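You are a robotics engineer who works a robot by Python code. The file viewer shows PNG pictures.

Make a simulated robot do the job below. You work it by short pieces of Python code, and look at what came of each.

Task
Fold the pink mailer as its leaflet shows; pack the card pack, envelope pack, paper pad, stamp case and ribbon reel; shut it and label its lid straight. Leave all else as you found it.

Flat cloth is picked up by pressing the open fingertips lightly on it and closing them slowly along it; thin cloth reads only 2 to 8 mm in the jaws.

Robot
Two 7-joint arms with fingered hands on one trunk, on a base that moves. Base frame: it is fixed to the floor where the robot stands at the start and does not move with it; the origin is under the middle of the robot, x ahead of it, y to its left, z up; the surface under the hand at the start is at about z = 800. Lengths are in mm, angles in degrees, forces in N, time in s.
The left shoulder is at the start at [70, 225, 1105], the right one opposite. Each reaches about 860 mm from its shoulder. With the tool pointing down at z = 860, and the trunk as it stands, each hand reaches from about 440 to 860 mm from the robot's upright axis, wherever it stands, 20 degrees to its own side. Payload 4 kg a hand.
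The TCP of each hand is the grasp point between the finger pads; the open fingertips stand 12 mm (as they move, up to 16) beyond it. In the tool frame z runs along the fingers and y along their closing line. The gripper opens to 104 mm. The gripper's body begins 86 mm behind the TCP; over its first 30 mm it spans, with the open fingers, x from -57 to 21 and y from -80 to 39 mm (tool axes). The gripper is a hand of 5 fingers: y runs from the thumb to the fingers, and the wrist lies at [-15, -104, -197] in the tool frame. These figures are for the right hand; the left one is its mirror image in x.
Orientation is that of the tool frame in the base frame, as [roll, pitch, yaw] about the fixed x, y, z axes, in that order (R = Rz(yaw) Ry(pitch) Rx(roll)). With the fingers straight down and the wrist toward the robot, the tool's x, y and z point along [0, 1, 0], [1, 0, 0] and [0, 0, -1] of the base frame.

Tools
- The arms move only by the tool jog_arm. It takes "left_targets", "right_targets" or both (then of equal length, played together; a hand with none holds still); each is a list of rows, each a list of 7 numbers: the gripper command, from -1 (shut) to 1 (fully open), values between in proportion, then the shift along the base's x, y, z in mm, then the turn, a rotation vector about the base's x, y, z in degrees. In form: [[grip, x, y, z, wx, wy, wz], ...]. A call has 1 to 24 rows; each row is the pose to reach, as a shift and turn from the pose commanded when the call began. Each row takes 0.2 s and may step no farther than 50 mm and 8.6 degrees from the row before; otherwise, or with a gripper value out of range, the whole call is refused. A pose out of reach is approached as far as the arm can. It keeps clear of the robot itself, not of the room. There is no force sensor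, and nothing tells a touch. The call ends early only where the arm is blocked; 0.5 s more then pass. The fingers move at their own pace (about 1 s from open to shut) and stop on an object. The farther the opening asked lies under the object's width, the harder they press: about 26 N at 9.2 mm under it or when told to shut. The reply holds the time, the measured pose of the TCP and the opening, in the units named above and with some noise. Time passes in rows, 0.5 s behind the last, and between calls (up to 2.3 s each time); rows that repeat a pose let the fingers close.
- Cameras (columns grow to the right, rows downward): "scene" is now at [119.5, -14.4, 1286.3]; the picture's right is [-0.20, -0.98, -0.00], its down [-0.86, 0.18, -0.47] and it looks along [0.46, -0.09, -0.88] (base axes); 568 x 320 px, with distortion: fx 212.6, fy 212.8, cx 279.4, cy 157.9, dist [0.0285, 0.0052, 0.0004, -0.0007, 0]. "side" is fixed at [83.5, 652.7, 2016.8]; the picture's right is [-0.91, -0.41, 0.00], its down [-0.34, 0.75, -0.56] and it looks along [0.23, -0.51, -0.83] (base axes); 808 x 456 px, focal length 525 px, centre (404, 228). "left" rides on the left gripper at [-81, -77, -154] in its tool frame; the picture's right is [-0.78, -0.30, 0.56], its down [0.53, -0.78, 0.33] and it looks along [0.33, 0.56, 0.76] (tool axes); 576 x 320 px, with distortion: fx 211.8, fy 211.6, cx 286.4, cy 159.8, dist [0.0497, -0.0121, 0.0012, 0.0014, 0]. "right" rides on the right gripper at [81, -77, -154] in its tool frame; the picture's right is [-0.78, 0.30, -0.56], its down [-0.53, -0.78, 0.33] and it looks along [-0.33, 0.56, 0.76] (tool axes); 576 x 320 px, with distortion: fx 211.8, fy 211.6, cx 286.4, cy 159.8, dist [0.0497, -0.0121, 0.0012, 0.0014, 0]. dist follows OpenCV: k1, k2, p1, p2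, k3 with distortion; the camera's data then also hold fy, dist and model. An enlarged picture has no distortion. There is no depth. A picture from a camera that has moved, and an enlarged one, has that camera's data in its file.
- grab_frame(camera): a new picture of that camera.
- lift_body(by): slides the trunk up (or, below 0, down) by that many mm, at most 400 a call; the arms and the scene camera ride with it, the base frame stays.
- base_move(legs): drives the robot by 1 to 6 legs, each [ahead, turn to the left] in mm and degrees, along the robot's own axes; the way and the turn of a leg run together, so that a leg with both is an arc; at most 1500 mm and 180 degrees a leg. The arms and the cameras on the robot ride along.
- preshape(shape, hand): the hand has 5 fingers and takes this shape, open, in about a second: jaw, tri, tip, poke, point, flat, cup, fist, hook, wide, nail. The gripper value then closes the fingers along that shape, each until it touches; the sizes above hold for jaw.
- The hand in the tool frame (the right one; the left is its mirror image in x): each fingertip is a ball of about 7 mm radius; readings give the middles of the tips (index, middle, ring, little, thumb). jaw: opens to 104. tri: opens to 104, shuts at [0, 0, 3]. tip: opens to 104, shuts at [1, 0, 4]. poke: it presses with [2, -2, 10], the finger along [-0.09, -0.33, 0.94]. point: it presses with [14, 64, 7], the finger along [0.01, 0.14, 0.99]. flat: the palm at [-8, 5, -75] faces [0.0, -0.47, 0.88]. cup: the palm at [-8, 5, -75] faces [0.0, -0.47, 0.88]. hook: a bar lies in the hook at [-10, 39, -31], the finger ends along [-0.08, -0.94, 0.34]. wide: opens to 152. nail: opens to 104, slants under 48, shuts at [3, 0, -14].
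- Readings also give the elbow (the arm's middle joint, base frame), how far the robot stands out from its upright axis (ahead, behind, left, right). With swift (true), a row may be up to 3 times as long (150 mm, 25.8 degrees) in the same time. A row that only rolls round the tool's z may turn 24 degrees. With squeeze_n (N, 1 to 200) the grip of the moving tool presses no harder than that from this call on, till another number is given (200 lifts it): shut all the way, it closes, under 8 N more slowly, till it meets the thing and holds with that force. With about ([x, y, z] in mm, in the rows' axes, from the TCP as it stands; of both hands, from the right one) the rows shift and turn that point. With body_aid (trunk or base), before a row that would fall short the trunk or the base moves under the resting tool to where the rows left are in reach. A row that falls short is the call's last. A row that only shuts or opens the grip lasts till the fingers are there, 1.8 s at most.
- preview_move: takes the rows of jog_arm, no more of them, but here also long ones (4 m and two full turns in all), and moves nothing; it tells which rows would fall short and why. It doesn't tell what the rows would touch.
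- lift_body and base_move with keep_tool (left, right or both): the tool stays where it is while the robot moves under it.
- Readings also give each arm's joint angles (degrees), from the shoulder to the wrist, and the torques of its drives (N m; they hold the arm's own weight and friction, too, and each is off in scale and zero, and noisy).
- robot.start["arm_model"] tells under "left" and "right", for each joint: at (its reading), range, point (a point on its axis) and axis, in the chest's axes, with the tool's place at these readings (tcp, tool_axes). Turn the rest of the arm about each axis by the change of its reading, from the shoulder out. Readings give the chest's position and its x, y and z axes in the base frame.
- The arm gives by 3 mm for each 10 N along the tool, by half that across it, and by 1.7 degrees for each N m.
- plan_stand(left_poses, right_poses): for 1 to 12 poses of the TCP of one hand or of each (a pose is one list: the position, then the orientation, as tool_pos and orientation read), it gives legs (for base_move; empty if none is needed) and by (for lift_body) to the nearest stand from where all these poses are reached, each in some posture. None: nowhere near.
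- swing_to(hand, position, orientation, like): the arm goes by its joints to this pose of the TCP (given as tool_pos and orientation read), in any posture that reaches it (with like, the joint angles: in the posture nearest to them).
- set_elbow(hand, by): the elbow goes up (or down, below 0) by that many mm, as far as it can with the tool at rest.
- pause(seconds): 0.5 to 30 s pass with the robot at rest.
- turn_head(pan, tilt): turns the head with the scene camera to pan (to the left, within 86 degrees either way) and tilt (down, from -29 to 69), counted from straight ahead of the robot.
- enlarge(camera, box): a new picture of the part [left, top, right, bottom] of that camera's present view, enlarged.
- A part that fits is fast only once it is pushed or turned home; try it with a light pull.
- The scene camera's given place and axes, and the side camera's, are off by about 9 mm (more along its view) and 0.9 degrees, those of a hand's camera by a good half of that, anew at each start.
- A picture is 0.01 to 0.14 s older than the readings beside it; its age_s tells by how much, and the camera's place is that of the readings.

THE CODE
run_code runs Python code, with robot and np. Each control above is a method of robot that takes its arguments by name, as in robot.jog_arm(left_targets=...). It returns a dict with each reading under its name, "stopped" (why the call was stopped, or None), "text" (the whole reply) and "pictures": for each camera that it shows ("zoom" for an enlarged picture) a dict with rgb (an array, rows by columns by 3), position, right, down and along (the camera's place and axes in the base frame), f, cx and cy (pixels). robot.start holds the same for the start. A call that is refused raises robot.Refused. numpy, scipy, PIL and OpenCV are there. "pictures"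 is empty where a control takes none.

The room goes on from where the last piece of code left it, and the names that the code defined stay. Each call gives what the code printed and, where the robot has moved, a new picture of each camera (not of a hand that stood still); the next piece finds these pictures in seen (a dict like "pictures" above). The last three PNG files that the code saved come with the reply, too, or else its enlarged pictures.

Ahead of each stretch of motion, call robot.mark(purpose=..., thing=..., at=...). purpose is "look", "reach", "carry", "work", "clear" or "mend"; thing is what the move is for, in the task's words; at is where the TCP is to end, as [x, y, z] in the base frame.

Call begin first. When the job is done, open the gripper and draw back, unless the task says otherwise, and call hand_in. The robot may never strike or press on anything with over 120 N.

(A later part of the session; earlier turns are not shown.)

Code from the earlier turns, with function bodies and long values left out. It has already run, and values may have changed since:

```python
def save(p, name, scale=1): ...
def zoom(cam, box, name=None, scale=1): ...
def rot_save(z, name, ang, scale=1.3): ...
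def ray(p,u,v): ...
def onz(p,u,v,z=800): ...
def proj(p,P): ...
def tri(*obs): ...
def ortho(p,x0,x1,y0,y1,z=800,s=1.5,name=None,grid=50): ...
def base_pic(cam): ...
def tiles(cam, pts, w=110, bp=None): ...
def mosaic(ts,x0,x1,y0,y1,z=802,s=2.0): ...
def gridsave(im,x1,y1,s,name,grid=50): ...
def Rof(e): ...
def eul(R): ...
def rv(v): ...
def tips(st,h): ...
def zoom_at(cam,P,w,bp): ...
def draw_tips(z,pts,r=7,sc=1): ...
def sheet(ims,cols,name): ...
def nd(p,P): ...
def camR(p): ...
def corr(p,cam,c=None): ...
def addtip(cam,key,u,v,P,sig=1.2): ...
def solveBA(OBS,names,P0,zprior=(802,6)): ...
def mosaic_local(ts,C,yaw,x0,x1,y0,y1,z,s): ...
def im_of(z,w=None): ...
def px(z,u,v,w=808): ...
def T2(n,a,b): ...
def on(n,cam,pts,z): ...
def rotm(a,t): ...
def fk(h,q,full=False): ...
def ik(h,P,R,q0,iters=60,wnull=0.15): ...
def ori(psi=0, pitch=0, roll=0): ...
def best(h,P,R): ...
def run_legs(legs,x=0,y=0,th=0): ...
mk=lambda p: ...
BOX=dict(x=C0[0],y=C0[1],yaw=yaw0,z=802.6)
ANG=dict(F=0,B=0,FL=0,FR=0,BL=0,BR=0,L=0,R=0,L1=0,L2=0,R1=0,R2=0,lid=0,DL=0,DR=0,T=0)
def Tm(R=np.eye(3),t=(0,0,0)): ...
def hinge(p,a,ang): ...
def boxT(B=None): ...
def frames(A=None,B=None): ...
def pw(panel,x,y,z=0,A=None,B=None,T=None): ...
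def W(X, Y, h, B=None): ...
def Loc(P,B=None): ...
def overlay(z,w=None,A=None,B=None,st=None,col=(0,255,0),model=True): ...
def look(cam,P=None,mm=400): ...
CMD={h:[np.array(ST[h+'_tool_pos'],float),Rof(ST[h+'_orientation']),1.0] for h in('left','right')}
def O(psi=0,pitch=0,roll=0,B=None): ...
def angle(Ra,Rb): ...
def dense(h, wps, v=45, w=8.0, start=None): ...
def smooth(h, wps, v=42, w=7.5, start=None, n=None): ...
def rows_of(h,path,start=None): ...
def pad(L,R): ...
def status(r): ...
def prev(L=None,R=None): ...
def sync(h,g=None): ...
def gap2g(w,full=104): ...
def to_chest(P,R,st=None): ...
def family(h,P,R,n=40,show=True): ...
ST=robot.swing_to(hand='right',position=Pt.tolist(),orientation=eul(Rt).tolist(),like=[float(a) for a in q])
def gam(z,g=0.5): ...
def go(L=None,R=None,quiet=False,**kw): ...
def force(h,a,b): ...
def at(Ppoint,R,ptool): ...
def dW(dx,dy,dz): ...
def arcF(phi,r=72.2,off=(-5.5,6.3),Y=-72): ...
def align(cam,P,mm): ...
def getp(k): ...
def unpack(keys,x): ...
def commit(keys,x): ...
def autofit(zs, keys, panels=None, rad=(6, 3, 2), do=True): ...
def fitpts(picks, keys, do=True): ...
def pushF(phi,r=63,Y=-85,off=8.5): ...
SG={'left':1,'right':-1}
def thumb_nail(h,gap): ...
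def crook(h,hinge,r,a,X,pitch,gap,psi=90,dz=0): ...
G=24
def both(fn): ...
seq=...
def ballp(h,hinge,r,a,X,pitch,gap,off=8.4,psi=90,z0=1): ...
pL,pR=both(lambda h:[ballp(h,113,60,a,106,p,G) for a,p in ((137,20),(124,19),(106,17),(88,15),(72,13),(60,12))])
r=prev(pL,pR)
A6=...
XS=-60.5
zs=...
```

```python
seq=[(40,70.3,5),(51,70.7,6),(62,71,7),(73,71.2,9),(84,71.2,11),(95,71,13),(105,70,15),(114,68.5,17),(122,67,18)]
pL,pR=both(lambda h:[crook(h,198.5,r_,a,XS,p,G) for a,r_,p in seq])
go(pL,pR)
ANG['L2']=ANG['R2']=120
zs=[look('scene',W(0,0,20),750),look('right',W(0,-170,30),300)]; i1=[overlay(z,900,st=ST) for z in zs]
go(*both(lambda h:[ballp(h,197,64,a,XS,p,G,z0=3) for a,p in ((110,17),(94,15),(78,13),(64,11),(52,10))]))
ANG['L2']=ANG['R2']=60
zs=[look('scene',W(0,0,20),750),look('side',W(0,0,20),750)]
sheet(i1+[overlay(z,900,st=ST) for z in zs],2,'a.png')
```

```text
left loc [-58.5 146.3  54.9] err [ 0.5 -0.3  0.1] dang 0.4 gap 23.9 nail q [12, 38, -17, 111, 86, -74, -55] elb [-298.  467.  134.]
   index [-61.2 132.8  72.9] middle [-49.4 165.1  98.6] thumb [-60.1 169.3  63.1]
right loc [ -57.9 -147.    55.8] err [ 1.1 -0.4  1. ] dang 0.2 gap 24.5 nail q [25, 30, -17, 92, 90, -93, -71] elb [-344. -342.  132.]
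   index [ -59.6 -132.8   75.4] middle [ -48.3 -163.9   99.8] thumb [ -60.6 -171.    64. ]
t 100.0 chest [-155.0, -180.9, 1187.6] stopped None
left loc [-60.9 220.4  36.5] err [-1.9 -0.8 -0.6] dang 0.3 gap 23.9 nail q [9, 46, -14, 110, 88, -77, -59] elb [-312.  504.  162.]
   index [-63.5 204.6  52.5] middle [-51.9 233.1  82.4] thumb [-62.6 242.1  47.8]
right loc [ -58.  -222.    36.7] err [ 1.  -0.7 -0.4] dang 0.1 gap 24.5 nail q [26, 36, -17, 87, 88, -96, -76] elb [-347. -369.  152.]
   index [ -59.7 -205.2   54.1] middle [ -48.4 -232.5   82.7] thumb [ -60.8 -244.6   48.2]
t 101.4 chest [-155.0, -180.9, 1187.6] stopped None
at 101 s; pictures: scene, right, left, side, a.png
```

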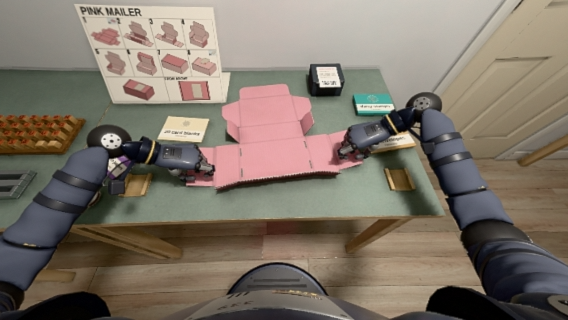

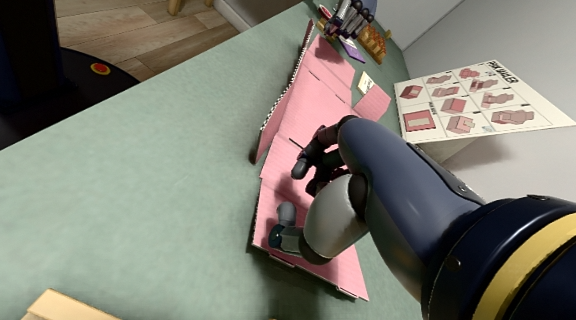

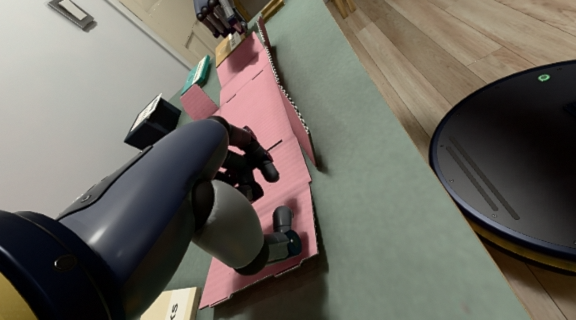

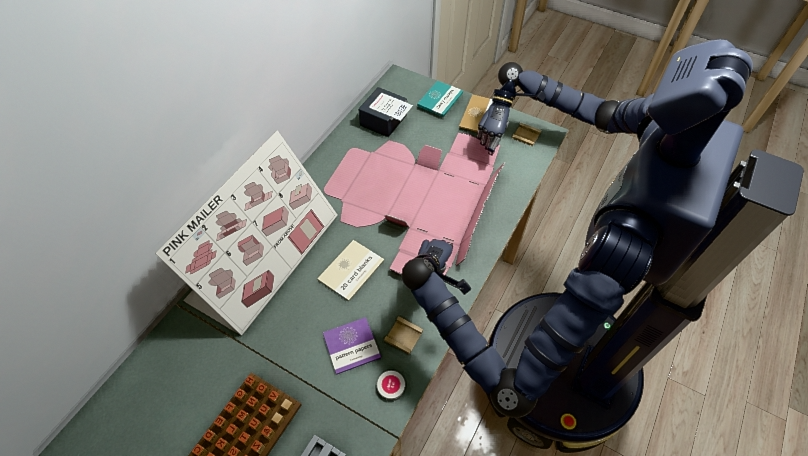

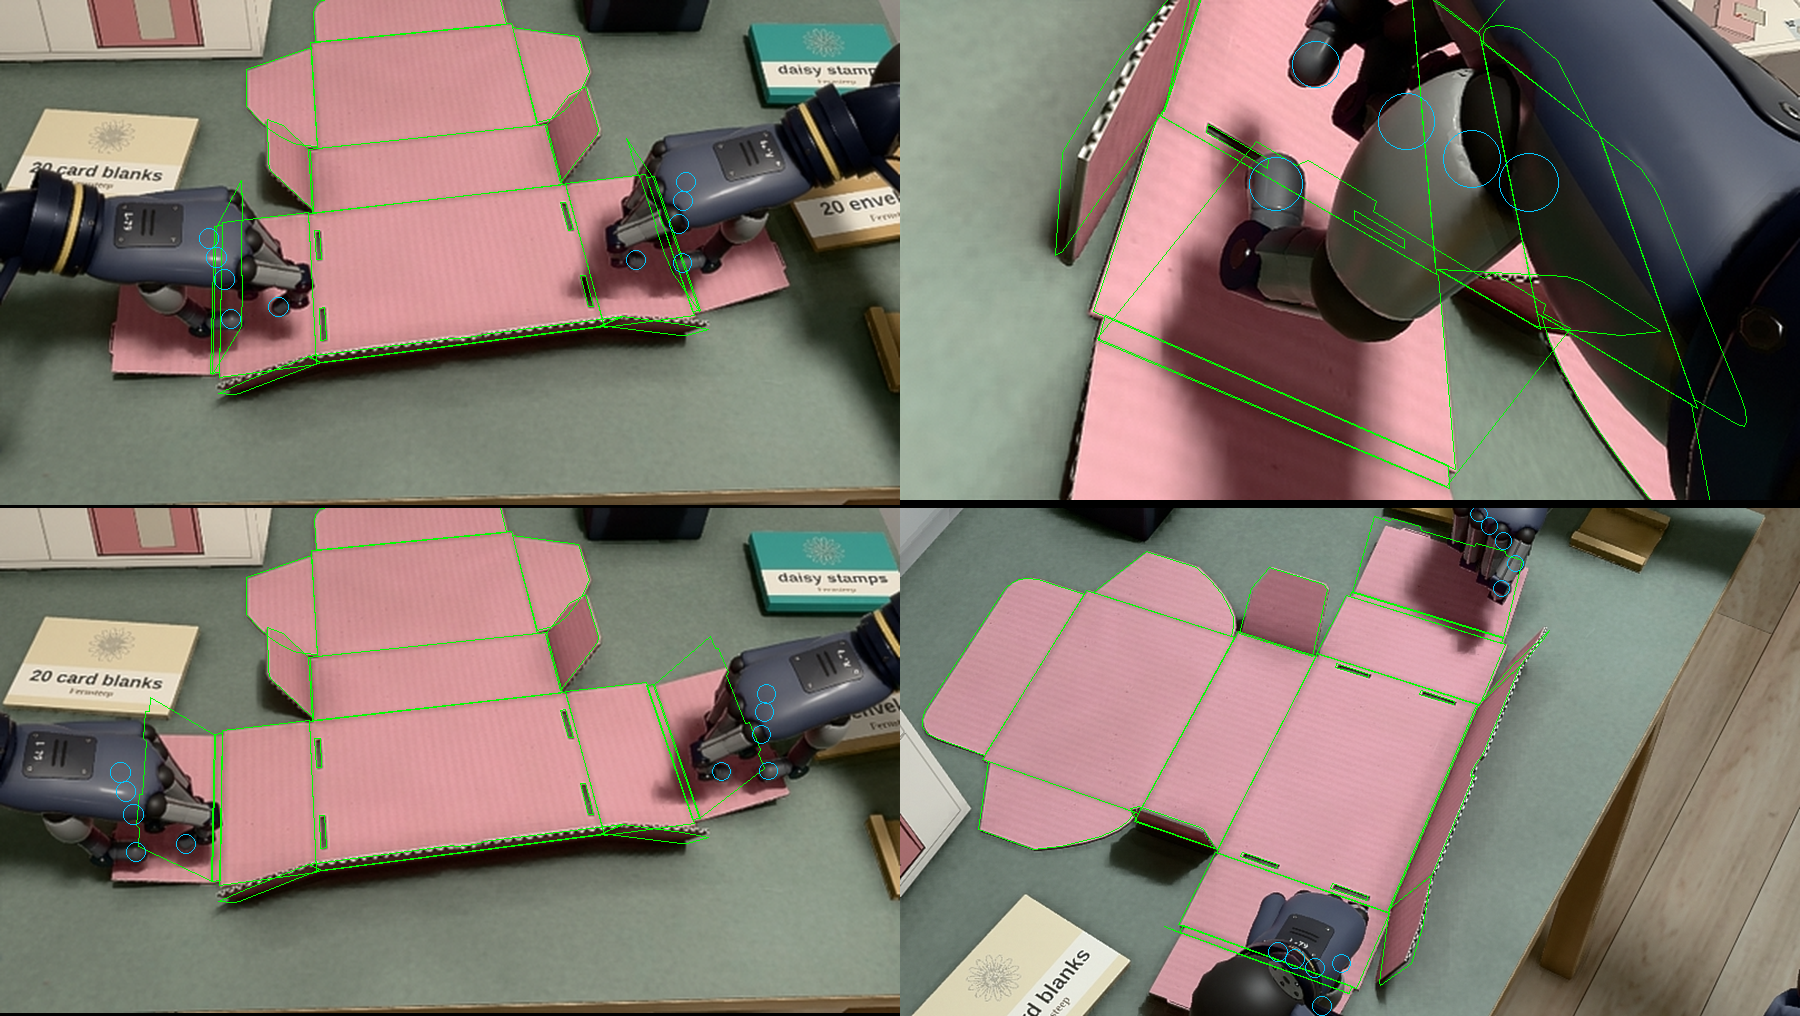

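```python
ANG['L2']=ANG['R2']=7; ANG['L1']=ANG['R1']=7
zs=[look('scene',W(0,0,20),750),look('side',W(0,0,20),750),look('left',W(-40,220,10),220),look('right',W(-40,-220,10),220)]
autofit(zs[:2],['x','y','yaw'],panels=['L','R','DL','DR','T'],rad=(3,2))
autofit(zs,['L2','R2'],panels=['L2','R2'],rad=(6,4,2))
sheet([overlay(z,900,st=ST) for z in zs],2,'a.png')
sheet([im_of(gam(look(h,W(-70,SG[h]*197,3),60),0.7),900) for h in SG],2,'b.png')
```

```text
n [54, 110] med 0.51
{'x': 346.0, 'y': -234.5, 'yaw': 1.6}
n [22, 19, 17, 13] med 0.38
{'L2': 9.6, 'R2': 9.7}
at 101 s; pictures: a.png, b.png
```

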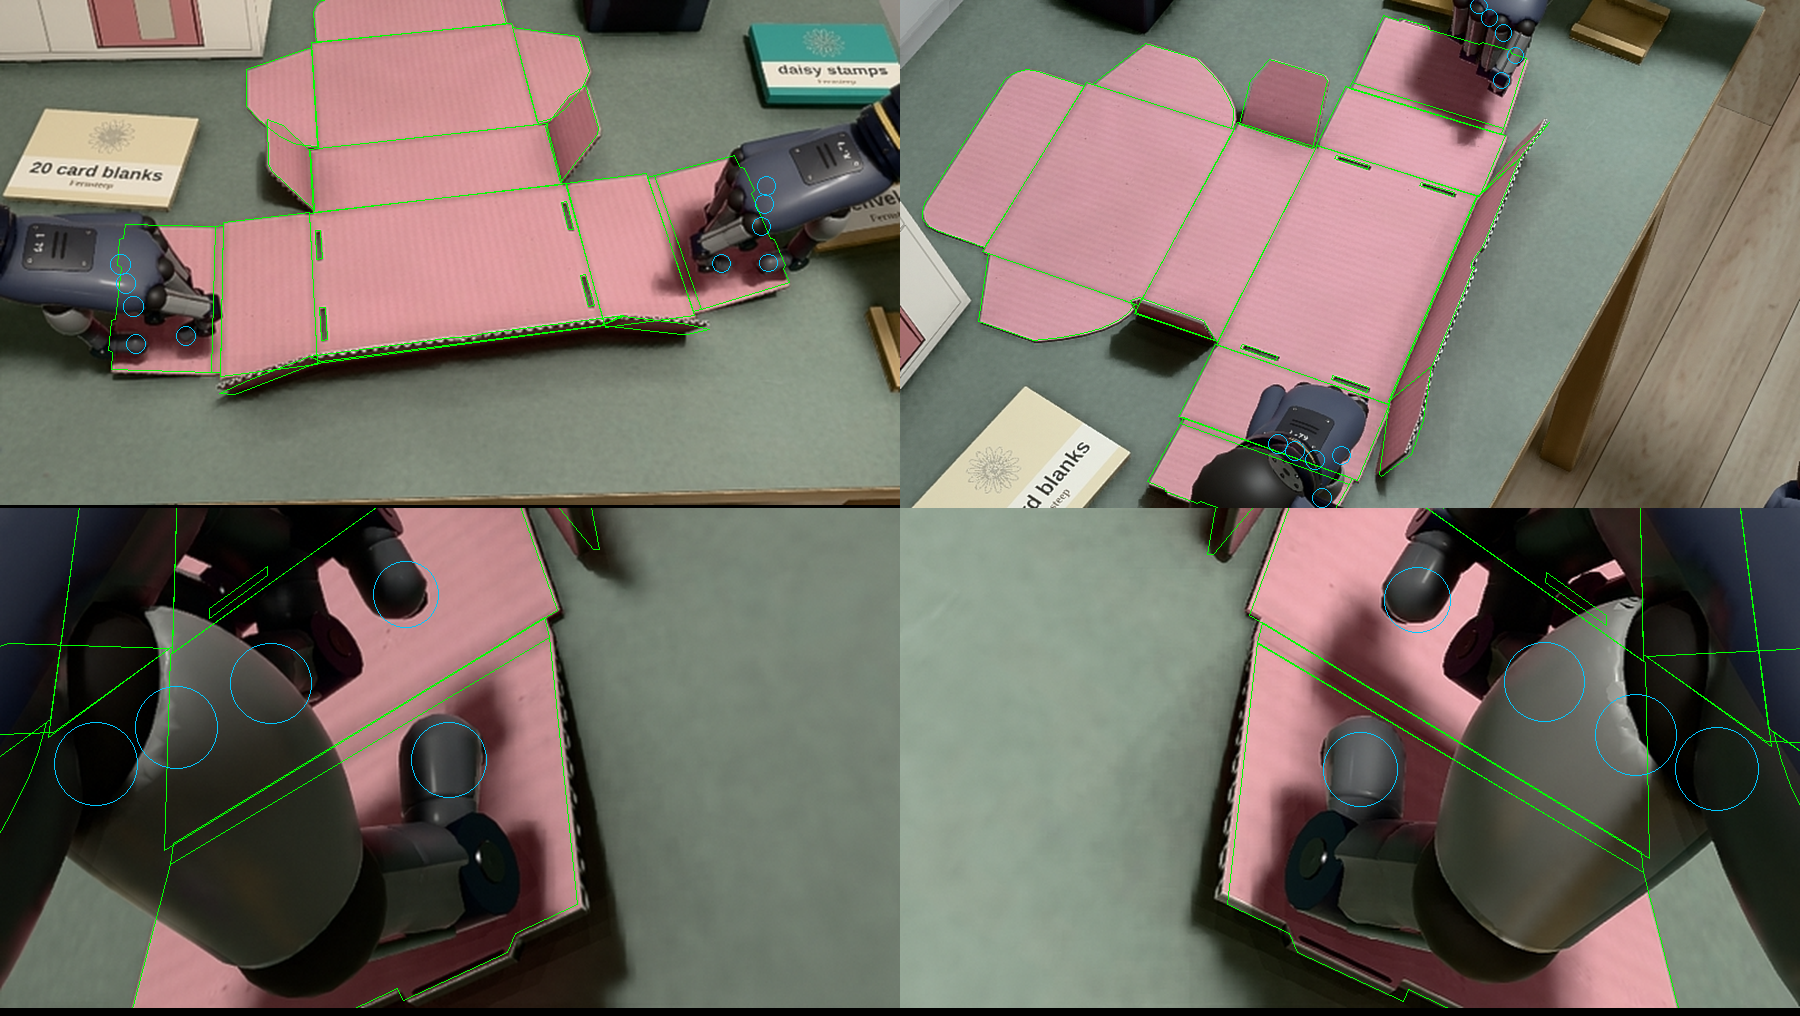

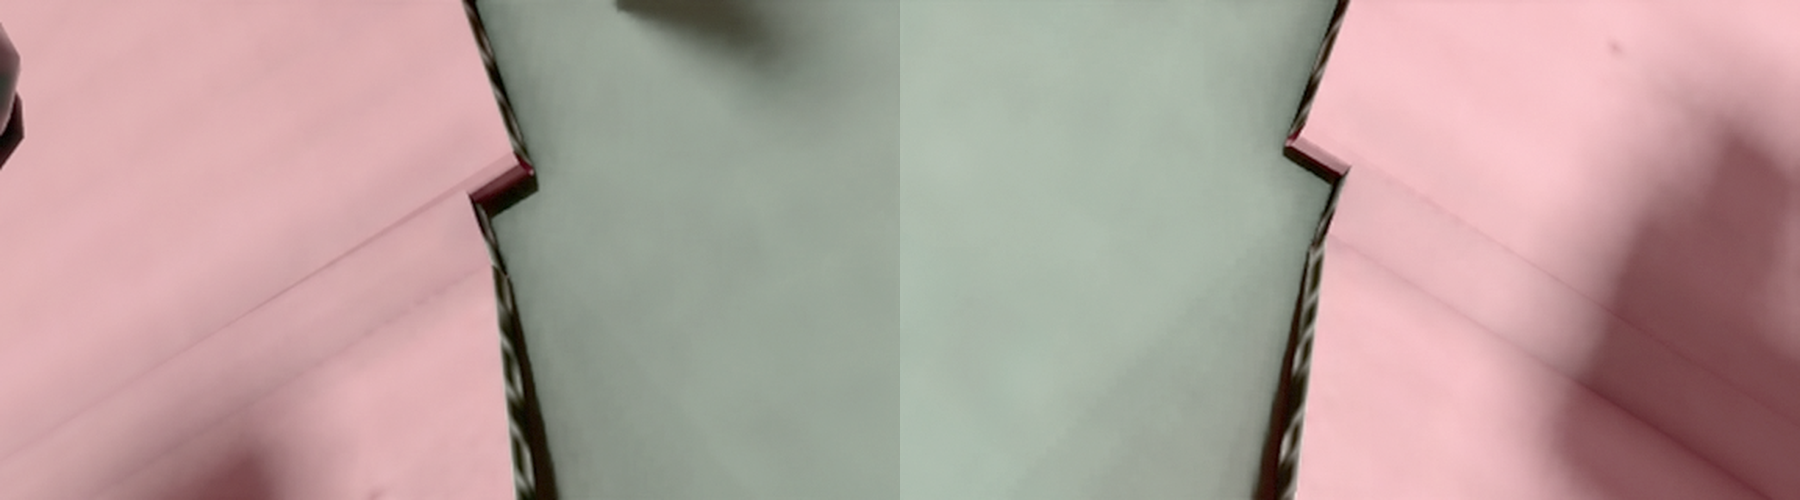

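```python
for nm,h,P,R in (('R end','right',W(-22,-113,65),O(-20,9)),('R start','right',W(80,-108,55),O(-20,-15)),('R end0','right',W(-22,-125,65),O(-8,9)),('L end0','left',W(-22,125,65),O(8,9)),('L roll0','left',W(-12,80,95),O(-90,45)),('R roll0','right',W(-12,-80,95),O(90,45))):
    print(nm); 
    for q,m,e in family(h,P,R,30,False):
        if q[5]<0: print('  ',q.round(0),'m %.0f'%m,e.round(0))
```

```text
R end
   [ 12.   7. -30. 121. -19. -93.  37.] m 22 [ 156. -253. -318.]
   [  3. -14. -16. 121. -30. -83.  15.] m 9 [ 108. -138. -317.]
   [ 57.  37. -83. 121.  15. -95.  91.] m 20 [ 304. -406. -148.]
   [  88.   32. -117.  121.   29.  -85.  116.] m 23 [ 358. -385.  -19.]
R start
   [ 35. -17.  -2.  83. -21. -98.  15.] m 6 [ 266. -126. -247.]
   [ 43.   8. -34.  83.  14. -99.  43.] m 16 [ 305. -259. -229.]
   [ 80.  26. -95.  83.  60. -73.  76.] m 42 [ 371. -350.  -56.]
   [ 108.   10. -143.   83.   92.  -41.   85.] m 4 [ 385. -272.   88.]
R end0
   [  4. -10. -11. 123. -15. -83.   3.] m 13 [ 111. -161. -322.]
   [  9.   8. -22. 123.  -7. -87.  23.] m 21 [ 141. -263. -321.]
   [ 63.  44. -89. 123.  18. -80.  86.] m 21 [ 293. -441. -112.]
   [  97.   35. -129.  123.   25.  -69.  114.] m 18 [ 348. -402.   24.]
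L end0
   [ 10.  10. -34. 126. -21. -98.  43.] m 17 [ 142.  271. -319.]
   [ -3. -16. -17. 126. -35. -83.  16.] m 7 [  75.  127. -316.]
   [  35.   32.  -62.  126.    1. -104.   77.] m 11 [ 244.  383. -233.]
   [  54.   37.  -82.  126.   13. -102.   95.] m 13 [ 295.  407. -159.]
   [  92.   29. -123.  126.   31.  -89.  127.] m 18 [366. 373.   0.]
L roll0
   [ 15.  -1.  12.  95.  80. -97. -71.] m 18 [ 176.  226. -313.]
   [ 15.  20.  -8.  95.  99. -76. -71.] m 39 [ 168.  335. -296.]
   [ 22.  39. -32.  95. 121. -56. -79.] m 43 [ 186.  423. -238.]
   [  93.   44. -139.   95. -137.  -47. -151.] m 8 [317. 445.  -2.]
R roll0
   [  29.    2.    9.   75.   83. -109.  -78.] m 6 [ 245. -239. -280.]
   [ 29.  18. -13.  75. 105. -92. -79.] m 23 [ 240. -324. -265.]
   [ 37.  32. -38.  75. 126. -77. -87.] m 38 [ 253. -390. -220.]
   [  87.   37. -131.   75. -157.  -64. -132.] m 7 [ 343. -410.  -25.]
at 101 s; pictures: none, as the robot has not moved
```

```python
def withA(**k): A=dict(ANG); A.update(k); return A
def earp(h,a,s_=54,hh=49,psi=0,pitch=5,gap=36,off=8.6,F=None):
    n='FL' if h=='left' else 'FR'; A=withA(**{n:a}); 
    if F: A['F']=F
    R=O(-SG[h]*psi,pitch)
    return (at(pw(n,-74.3-hh,SG[h]*(113+s_),-1-off,A=A),R,thumb_nail(h,gap)),R,gap2g(gap))
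pR=smooth('right',[(W(-40,-190,55),O(88,3),0.0),(W(15,-60,45),O(86),1.0),(W(20,-45,20),O(85),1.0),(W(20,-45,0),O(85),1.0)],v=30)
pL=smooth('left',[(W(-85,225,45),O(-55,8),None),earp('left',-22,100,psi=20),earp('left',-22,56,psi=18)],v=25)
r=prev(pL,pR)
seq=[(-8,22),(8,28),(24,35),(40,42),(56,49),(72,56),(88,63),(104,70),(120,77),(136,84)]
pL2=dense('left',[earp('left',a,psi=p) for a,p in seq],start=pL[-1])
r2=prev(pL+pL2,pR)
if not any('short' in k for k in list(r)+list(r2)):
    robot.mark(purpose='reach',thing='pink mailer front left ear',at=pL[-1][0].tolist())
    go(pL,pR); A6=ST
    zs=[look('scene',W(0,0,20),750),look('side',W(-40,60,20),500),look('left',tips(ST,'left')[4],240),look('right',W(-60,120,30),300)]
    sheet([overlay(z,900,st=ST) for z in zs],2,'a.png')
```

```text
every row is in reach
left fingertips at the last pose, as now bent (base frame): [[264.0, -89.0, 837.0], [242.0, -71.0, 870.0], [243.0, -55.0, 878.0], [245.0, -44.0, 884.0], [226.0, -79.0, 836.0]]
right fingertips at the last pose, as now bent (base frame): [[366.0, -260.0, 815.0], [376.0, -282.0, 848.0], [392.0, -287.0, 856.0], [403.0, -289.0, 863.0], [363.0, -299.0, 816.0]]
every row is in reach
left fingertips at the last pose, as now bent (base frame): [[295.0, -200.0, 866.0], [303.0, -173.0, 899.0], [318.0, -167.0, 907.0], [329.0, -164.0, 913.0], [289.0, -161.0, 865.0]]
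right fingertips at the last pose, as now bent (base frame): [[366.0, -260.0, 815.0], [376.0, -282.0, 848.0], [392.0, -287.0, 856.0], [403.0, -289.0, 863.0], [363.0, -299.0, 816.0]]
left loc [-95.4 153.4  23. ] err [-0.8 -1.5  1. ] dang 0.4 gap 36.0 nail q [-12, 14, -19, 137, -1, -80, 15] elb [-436.  362.   69.]
   index [-73.2 143.9  39.2] middle [-100.3  165.    69.7] thumb [-121.1  159.    35.2]
right loc [ 19.2 -45.7   9.2] err [-0.8 -0.7  9.2] dang 0.4 gap 95.7 nail q [39, 14, -36, 79, 64, -85, -59] elb [-254. -263.  143.]
   index [24.  14.8  6.6] middle [ 28.3 -48.8  56.4] thumb [  13.8 -106.1    8.9]
t 105.0 chest [-157.0, -179.5, 1187.6] stopped None
at 107 s; pictures: scene, right, left, side, a.png
```

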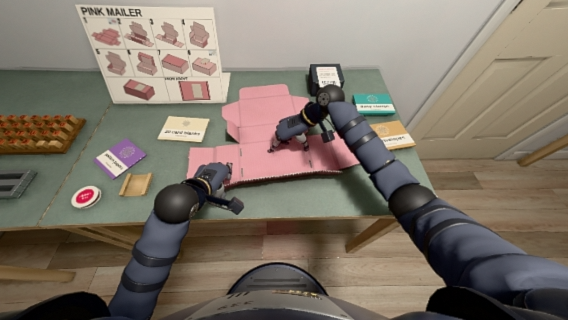

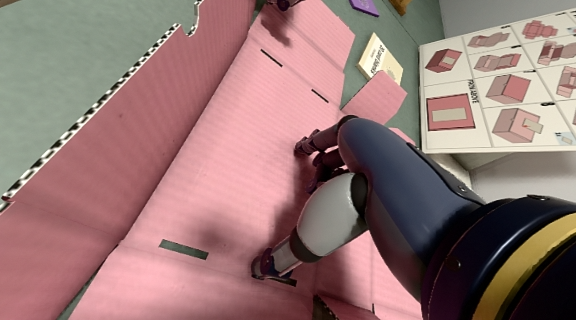

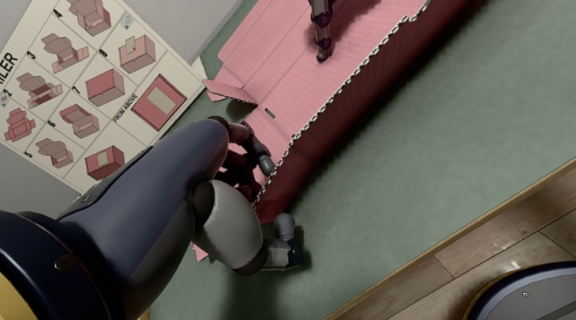

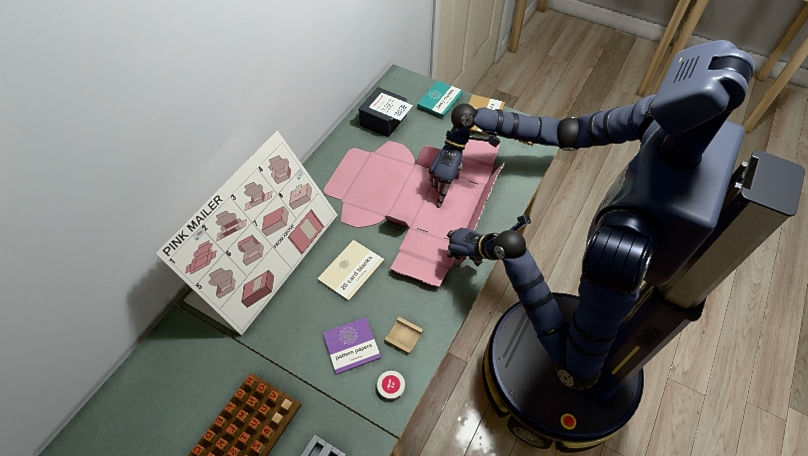

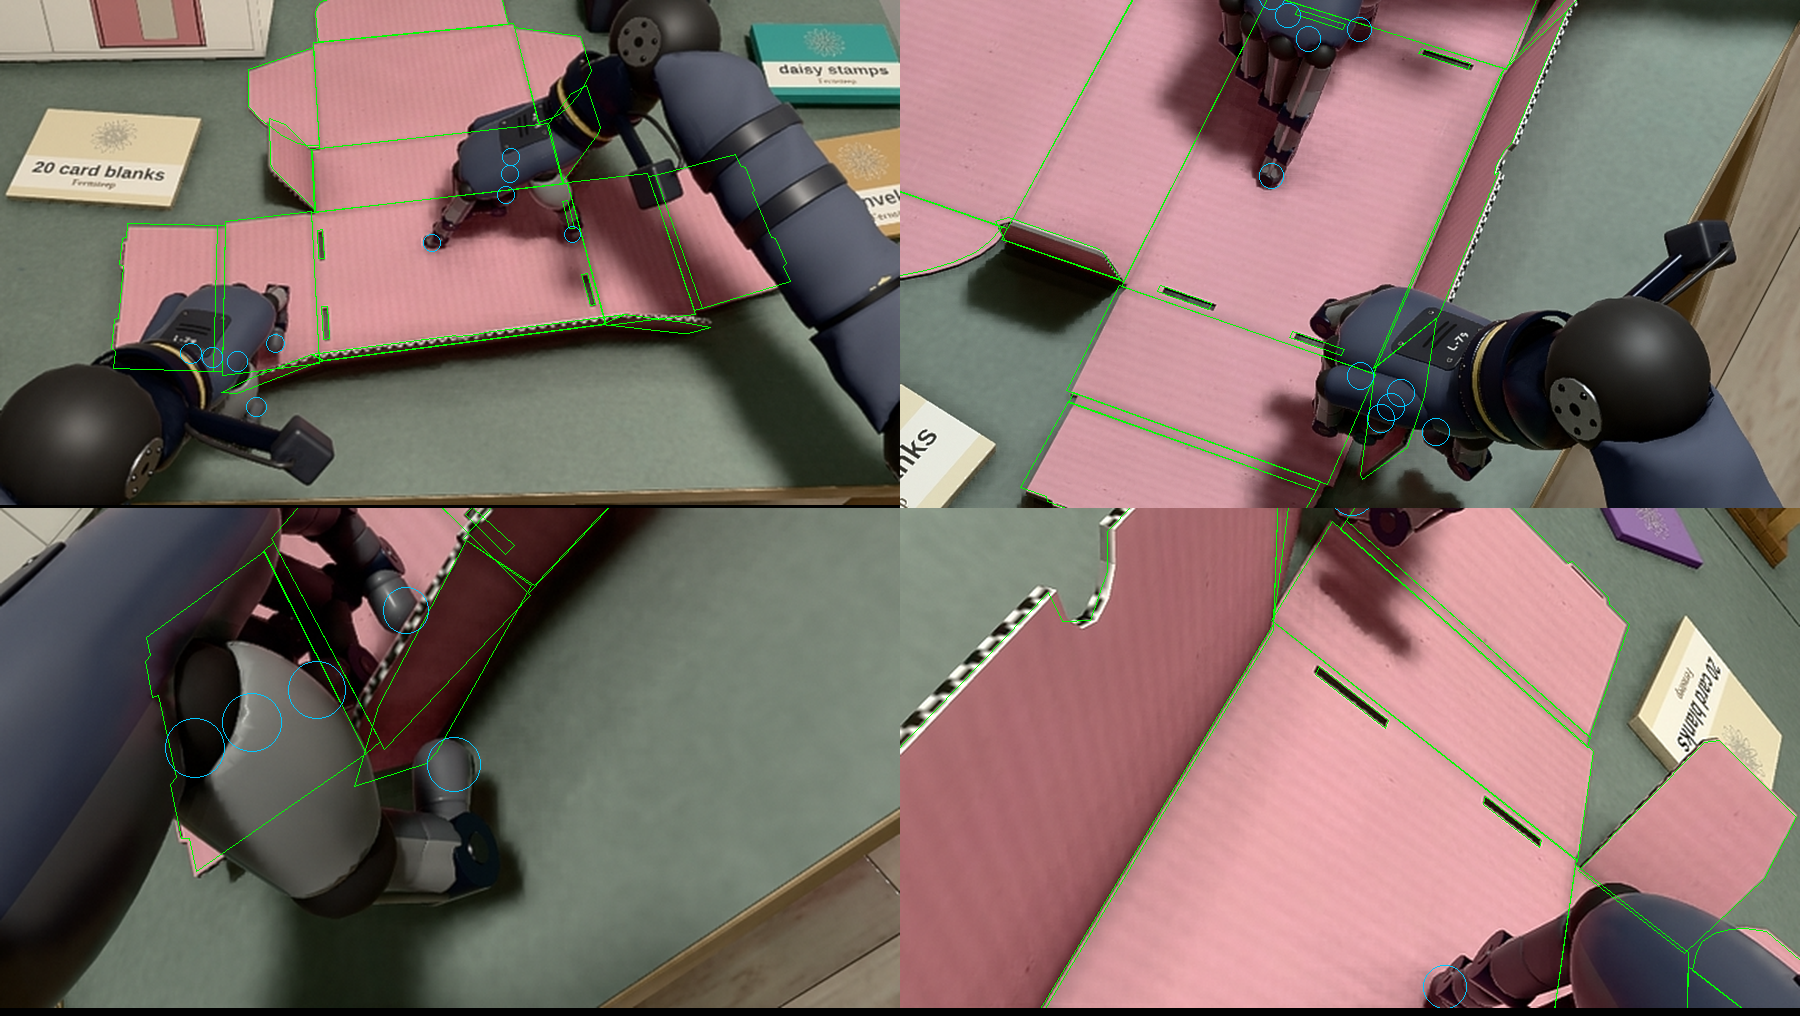

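```python
robot.mark(purpose='work',thing='pink mailer front left ear',at=pL2[-1][0].tolist())
go(dense('left',[earp('left',a,psi=p) for a,p in seq]),None)
ANG['FL']=132
zs=[look('scene',W(-40,60,20),450),look('side',W(-40,60,20),450),look('left',tips(ST,'left')[4],240),look('right',W(-60,80,40),300)]
sheet([overlay(z,900,st=ST) for z in zs],2,'a.png')
```

```text
left loc [-49.7  56.9  53.3] err [-0.2  3.2  2.4] dang 0.8 gap 34.5 nail q [22, 21, -28, 111, 56, -84, -33] elb [-250.  371.  106.]
   index [-50.   38.6  70.9] middle [-40.6  65.6 104. ] thumb [-65.3  85.9  65.4]
right loc [ 21.3 -45.8   9.9] err [ 1.3 -0.8  9.9] dang 0.5 gap 94.3 nail q [39, 15, -36, 79, 65, -85, -59] elb [-255. -262.  145.]
   index [23.7 12.   6.6] middle [ 30.2 -48.9  57.1] thumb [  17.6 -105.4    9.5]
t 110.1 chest [-157.7, -179.8, 1186.3] stopped None
at 112 s; pictures: scene, left, side, a.png
```

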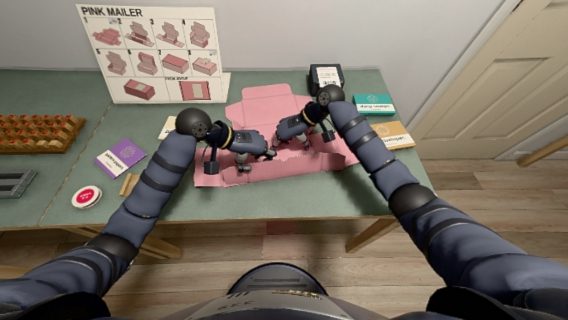

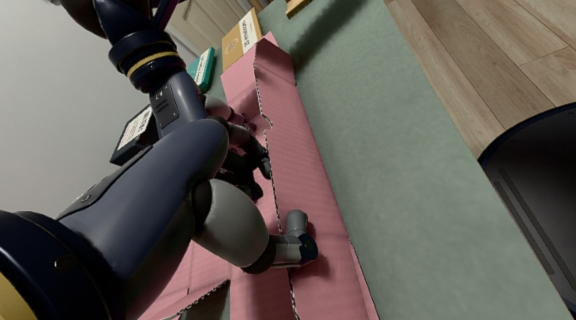

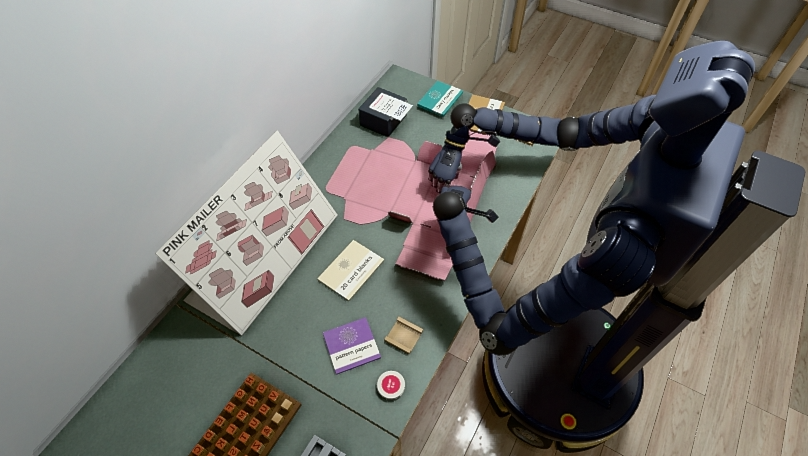

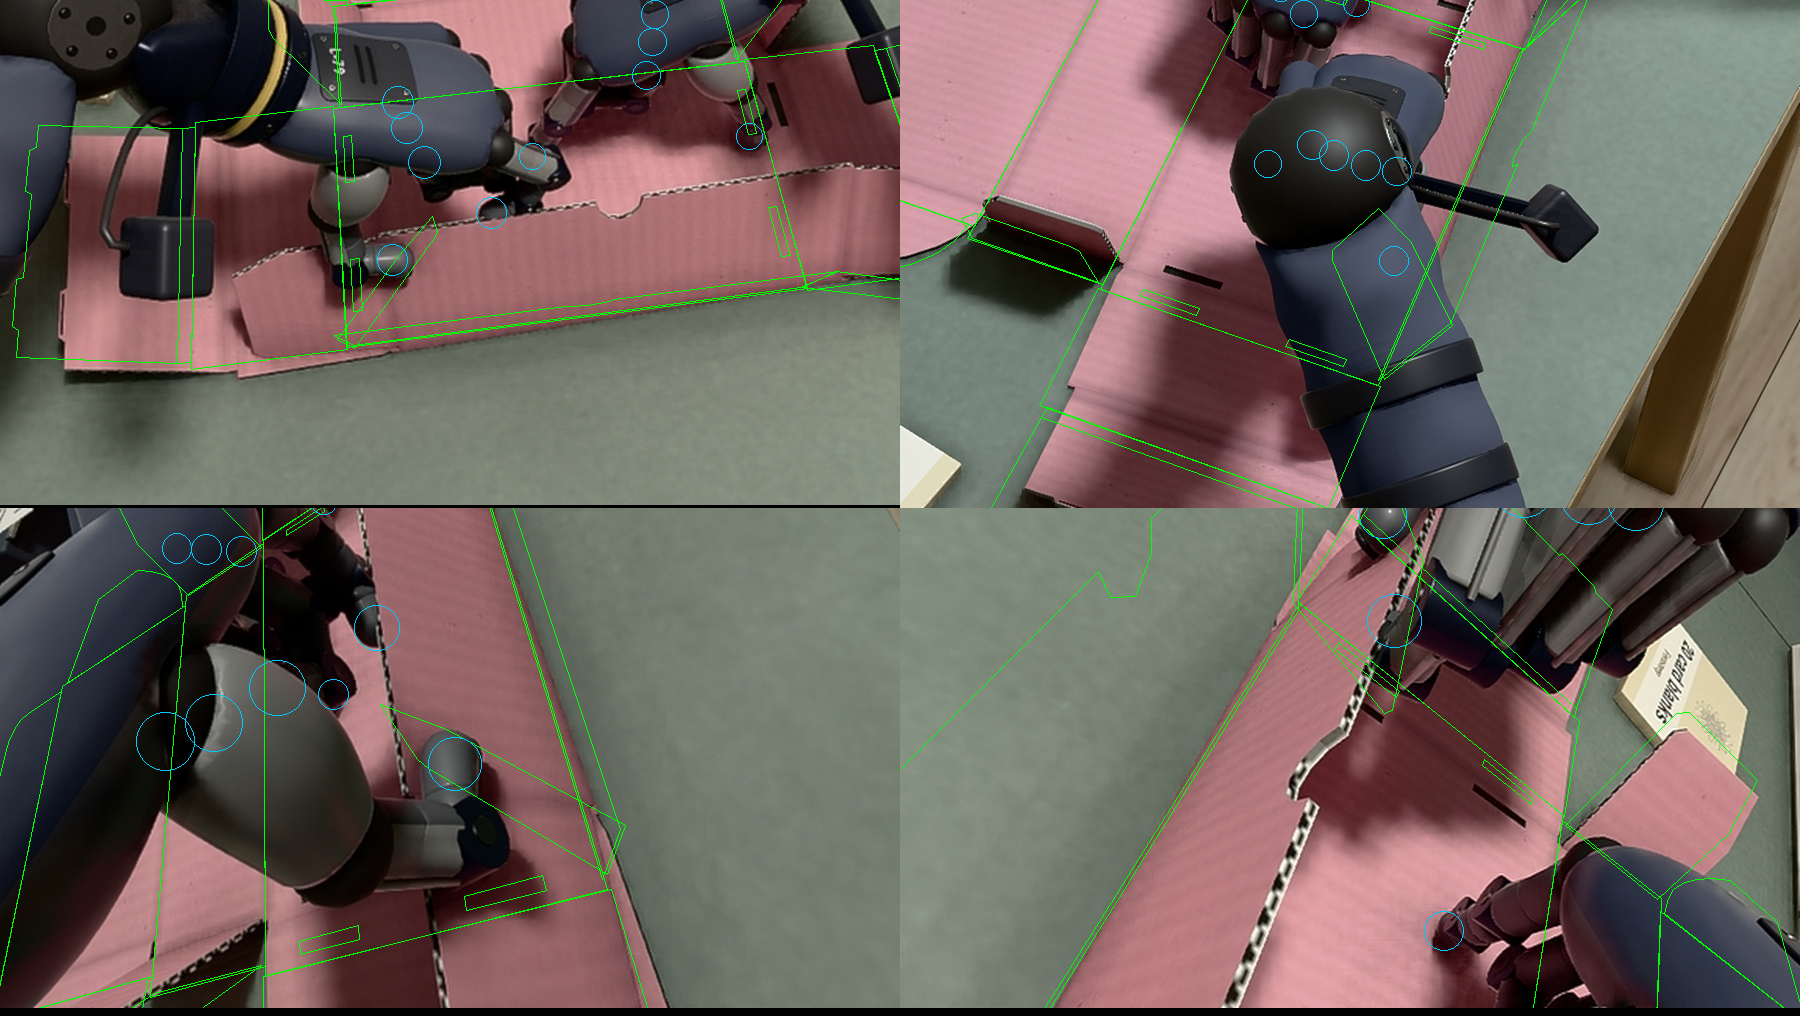

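```python
robot.mark(purpose='mend',thing='pink mailer front left ear',at=W(-120,110,75).tolist())
P=CMD['left'][0]
go(smooth('left',[(P+dW(-28,8,4),O(-70,8),None),(P+dW(-60,35,32),O(-45,20),0.3)],v=18),None)
ANG['FL']=-10; BOX['y']-=22; BOX['yaw']+=1
zs=[look('scene',W(0,0,20),750),look('side',W(0,0,20),750)]
autofit(zs,['x','y','yaw'],panels=['L','R','L2','R2','DL','DR','T'],rad=(10,6,3,2))
zs+=[look('left',W(-80,140,30),300),look('right',W(-60,100,40),300)]
sheet([overlay(z,900,st=ST) for z in zs],2,'a.png')
```

```text
left loc [-109.6   89.2   83.8] err [-0.1  0.4  0.9] dang 0.3 gap 65.5 nail q [-10, 18, -19, 142, 21, -67, -5] elb [-424.  385.   70.]
   index [-83.3  62.8  97.8] middle [-117.2  109.9  126.9] thumb [-136.7  116.8   71.4]
right loc [ 21.7 -45.    8.6] err [ 1.7 -0.   8.6] dang 0.7 gap 95.5 nail q [39, 14, -36, 79, 64, -85, -59] elb [-255. -264.  146.]
   index [26.3 14.   7.1] middle [ 30.6 -47.8  55.8] thumb [  15.3 -104.3    8.1]
t 114.1 chest [-156.0, -180.9, 1187.7] stopped None
n [55, 115] med 0.5
{'x': 346.8, 'y': -253.1, 'yaw': 3.5}
at 117 s; pictures: scene, left, side, a.png
```

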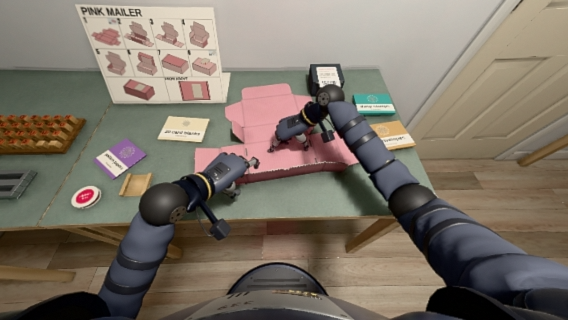

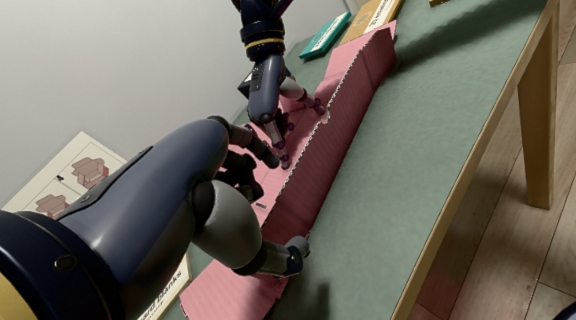

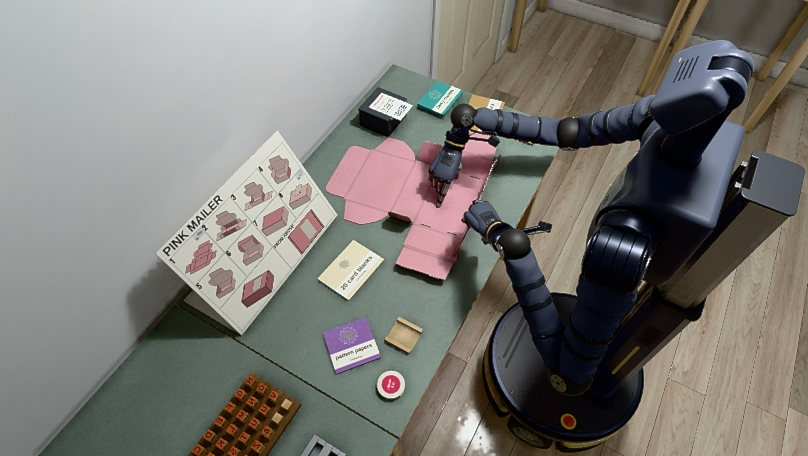

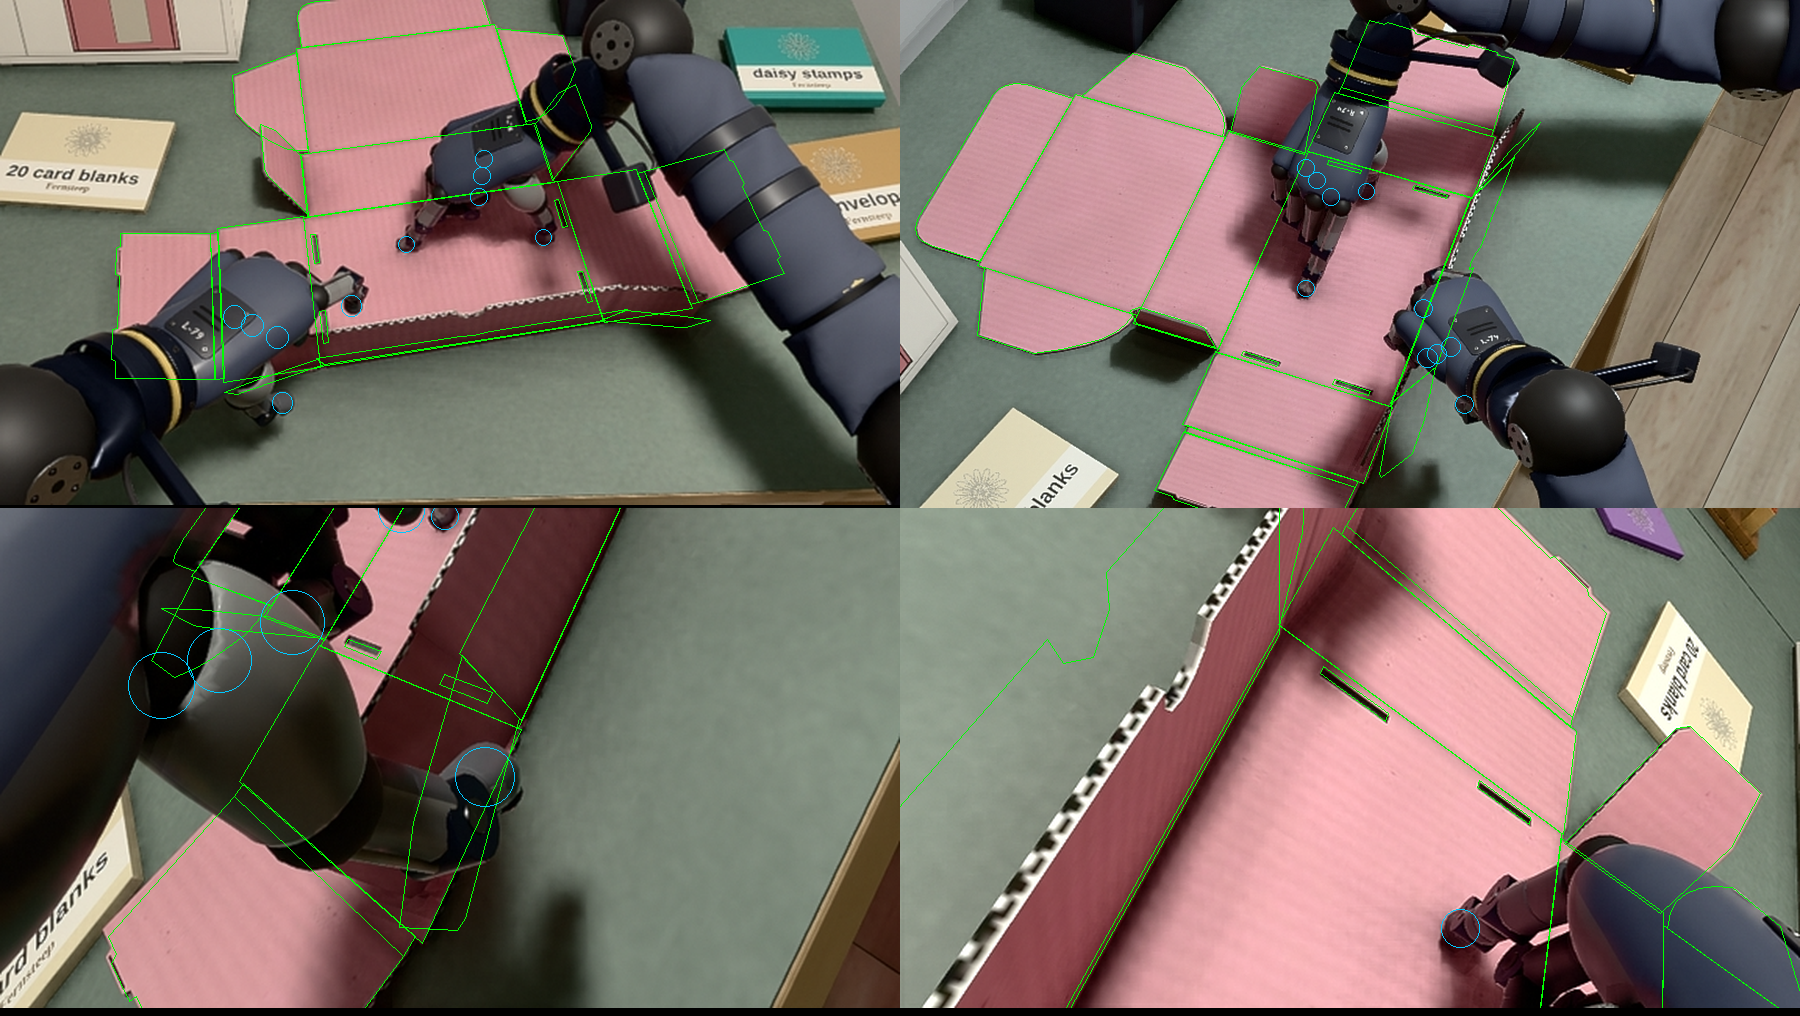

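```python
ANG['F']=88; ANG['FL']=-5; ANG['FR']=-12
zs=[look('scene',W(-74,-100,30),330),look('side',W(-74,150,20),200),look('left',W(-74,150,10),200),look('side',W(-74,-120,20),250),look('right',W(-74,150,20),150),look('left',W(-74,-120,30),250)]
sheet([overlay(gam(z,.7),900,st=ST) for z in zs[:4]],2,'a.png'); sheet([im_of(gam(z,.7),900) for z in zs[1:3]+zs[4:]],2,'b.png')
```

```text
at 122 s; pictures: a.png, b.png
```

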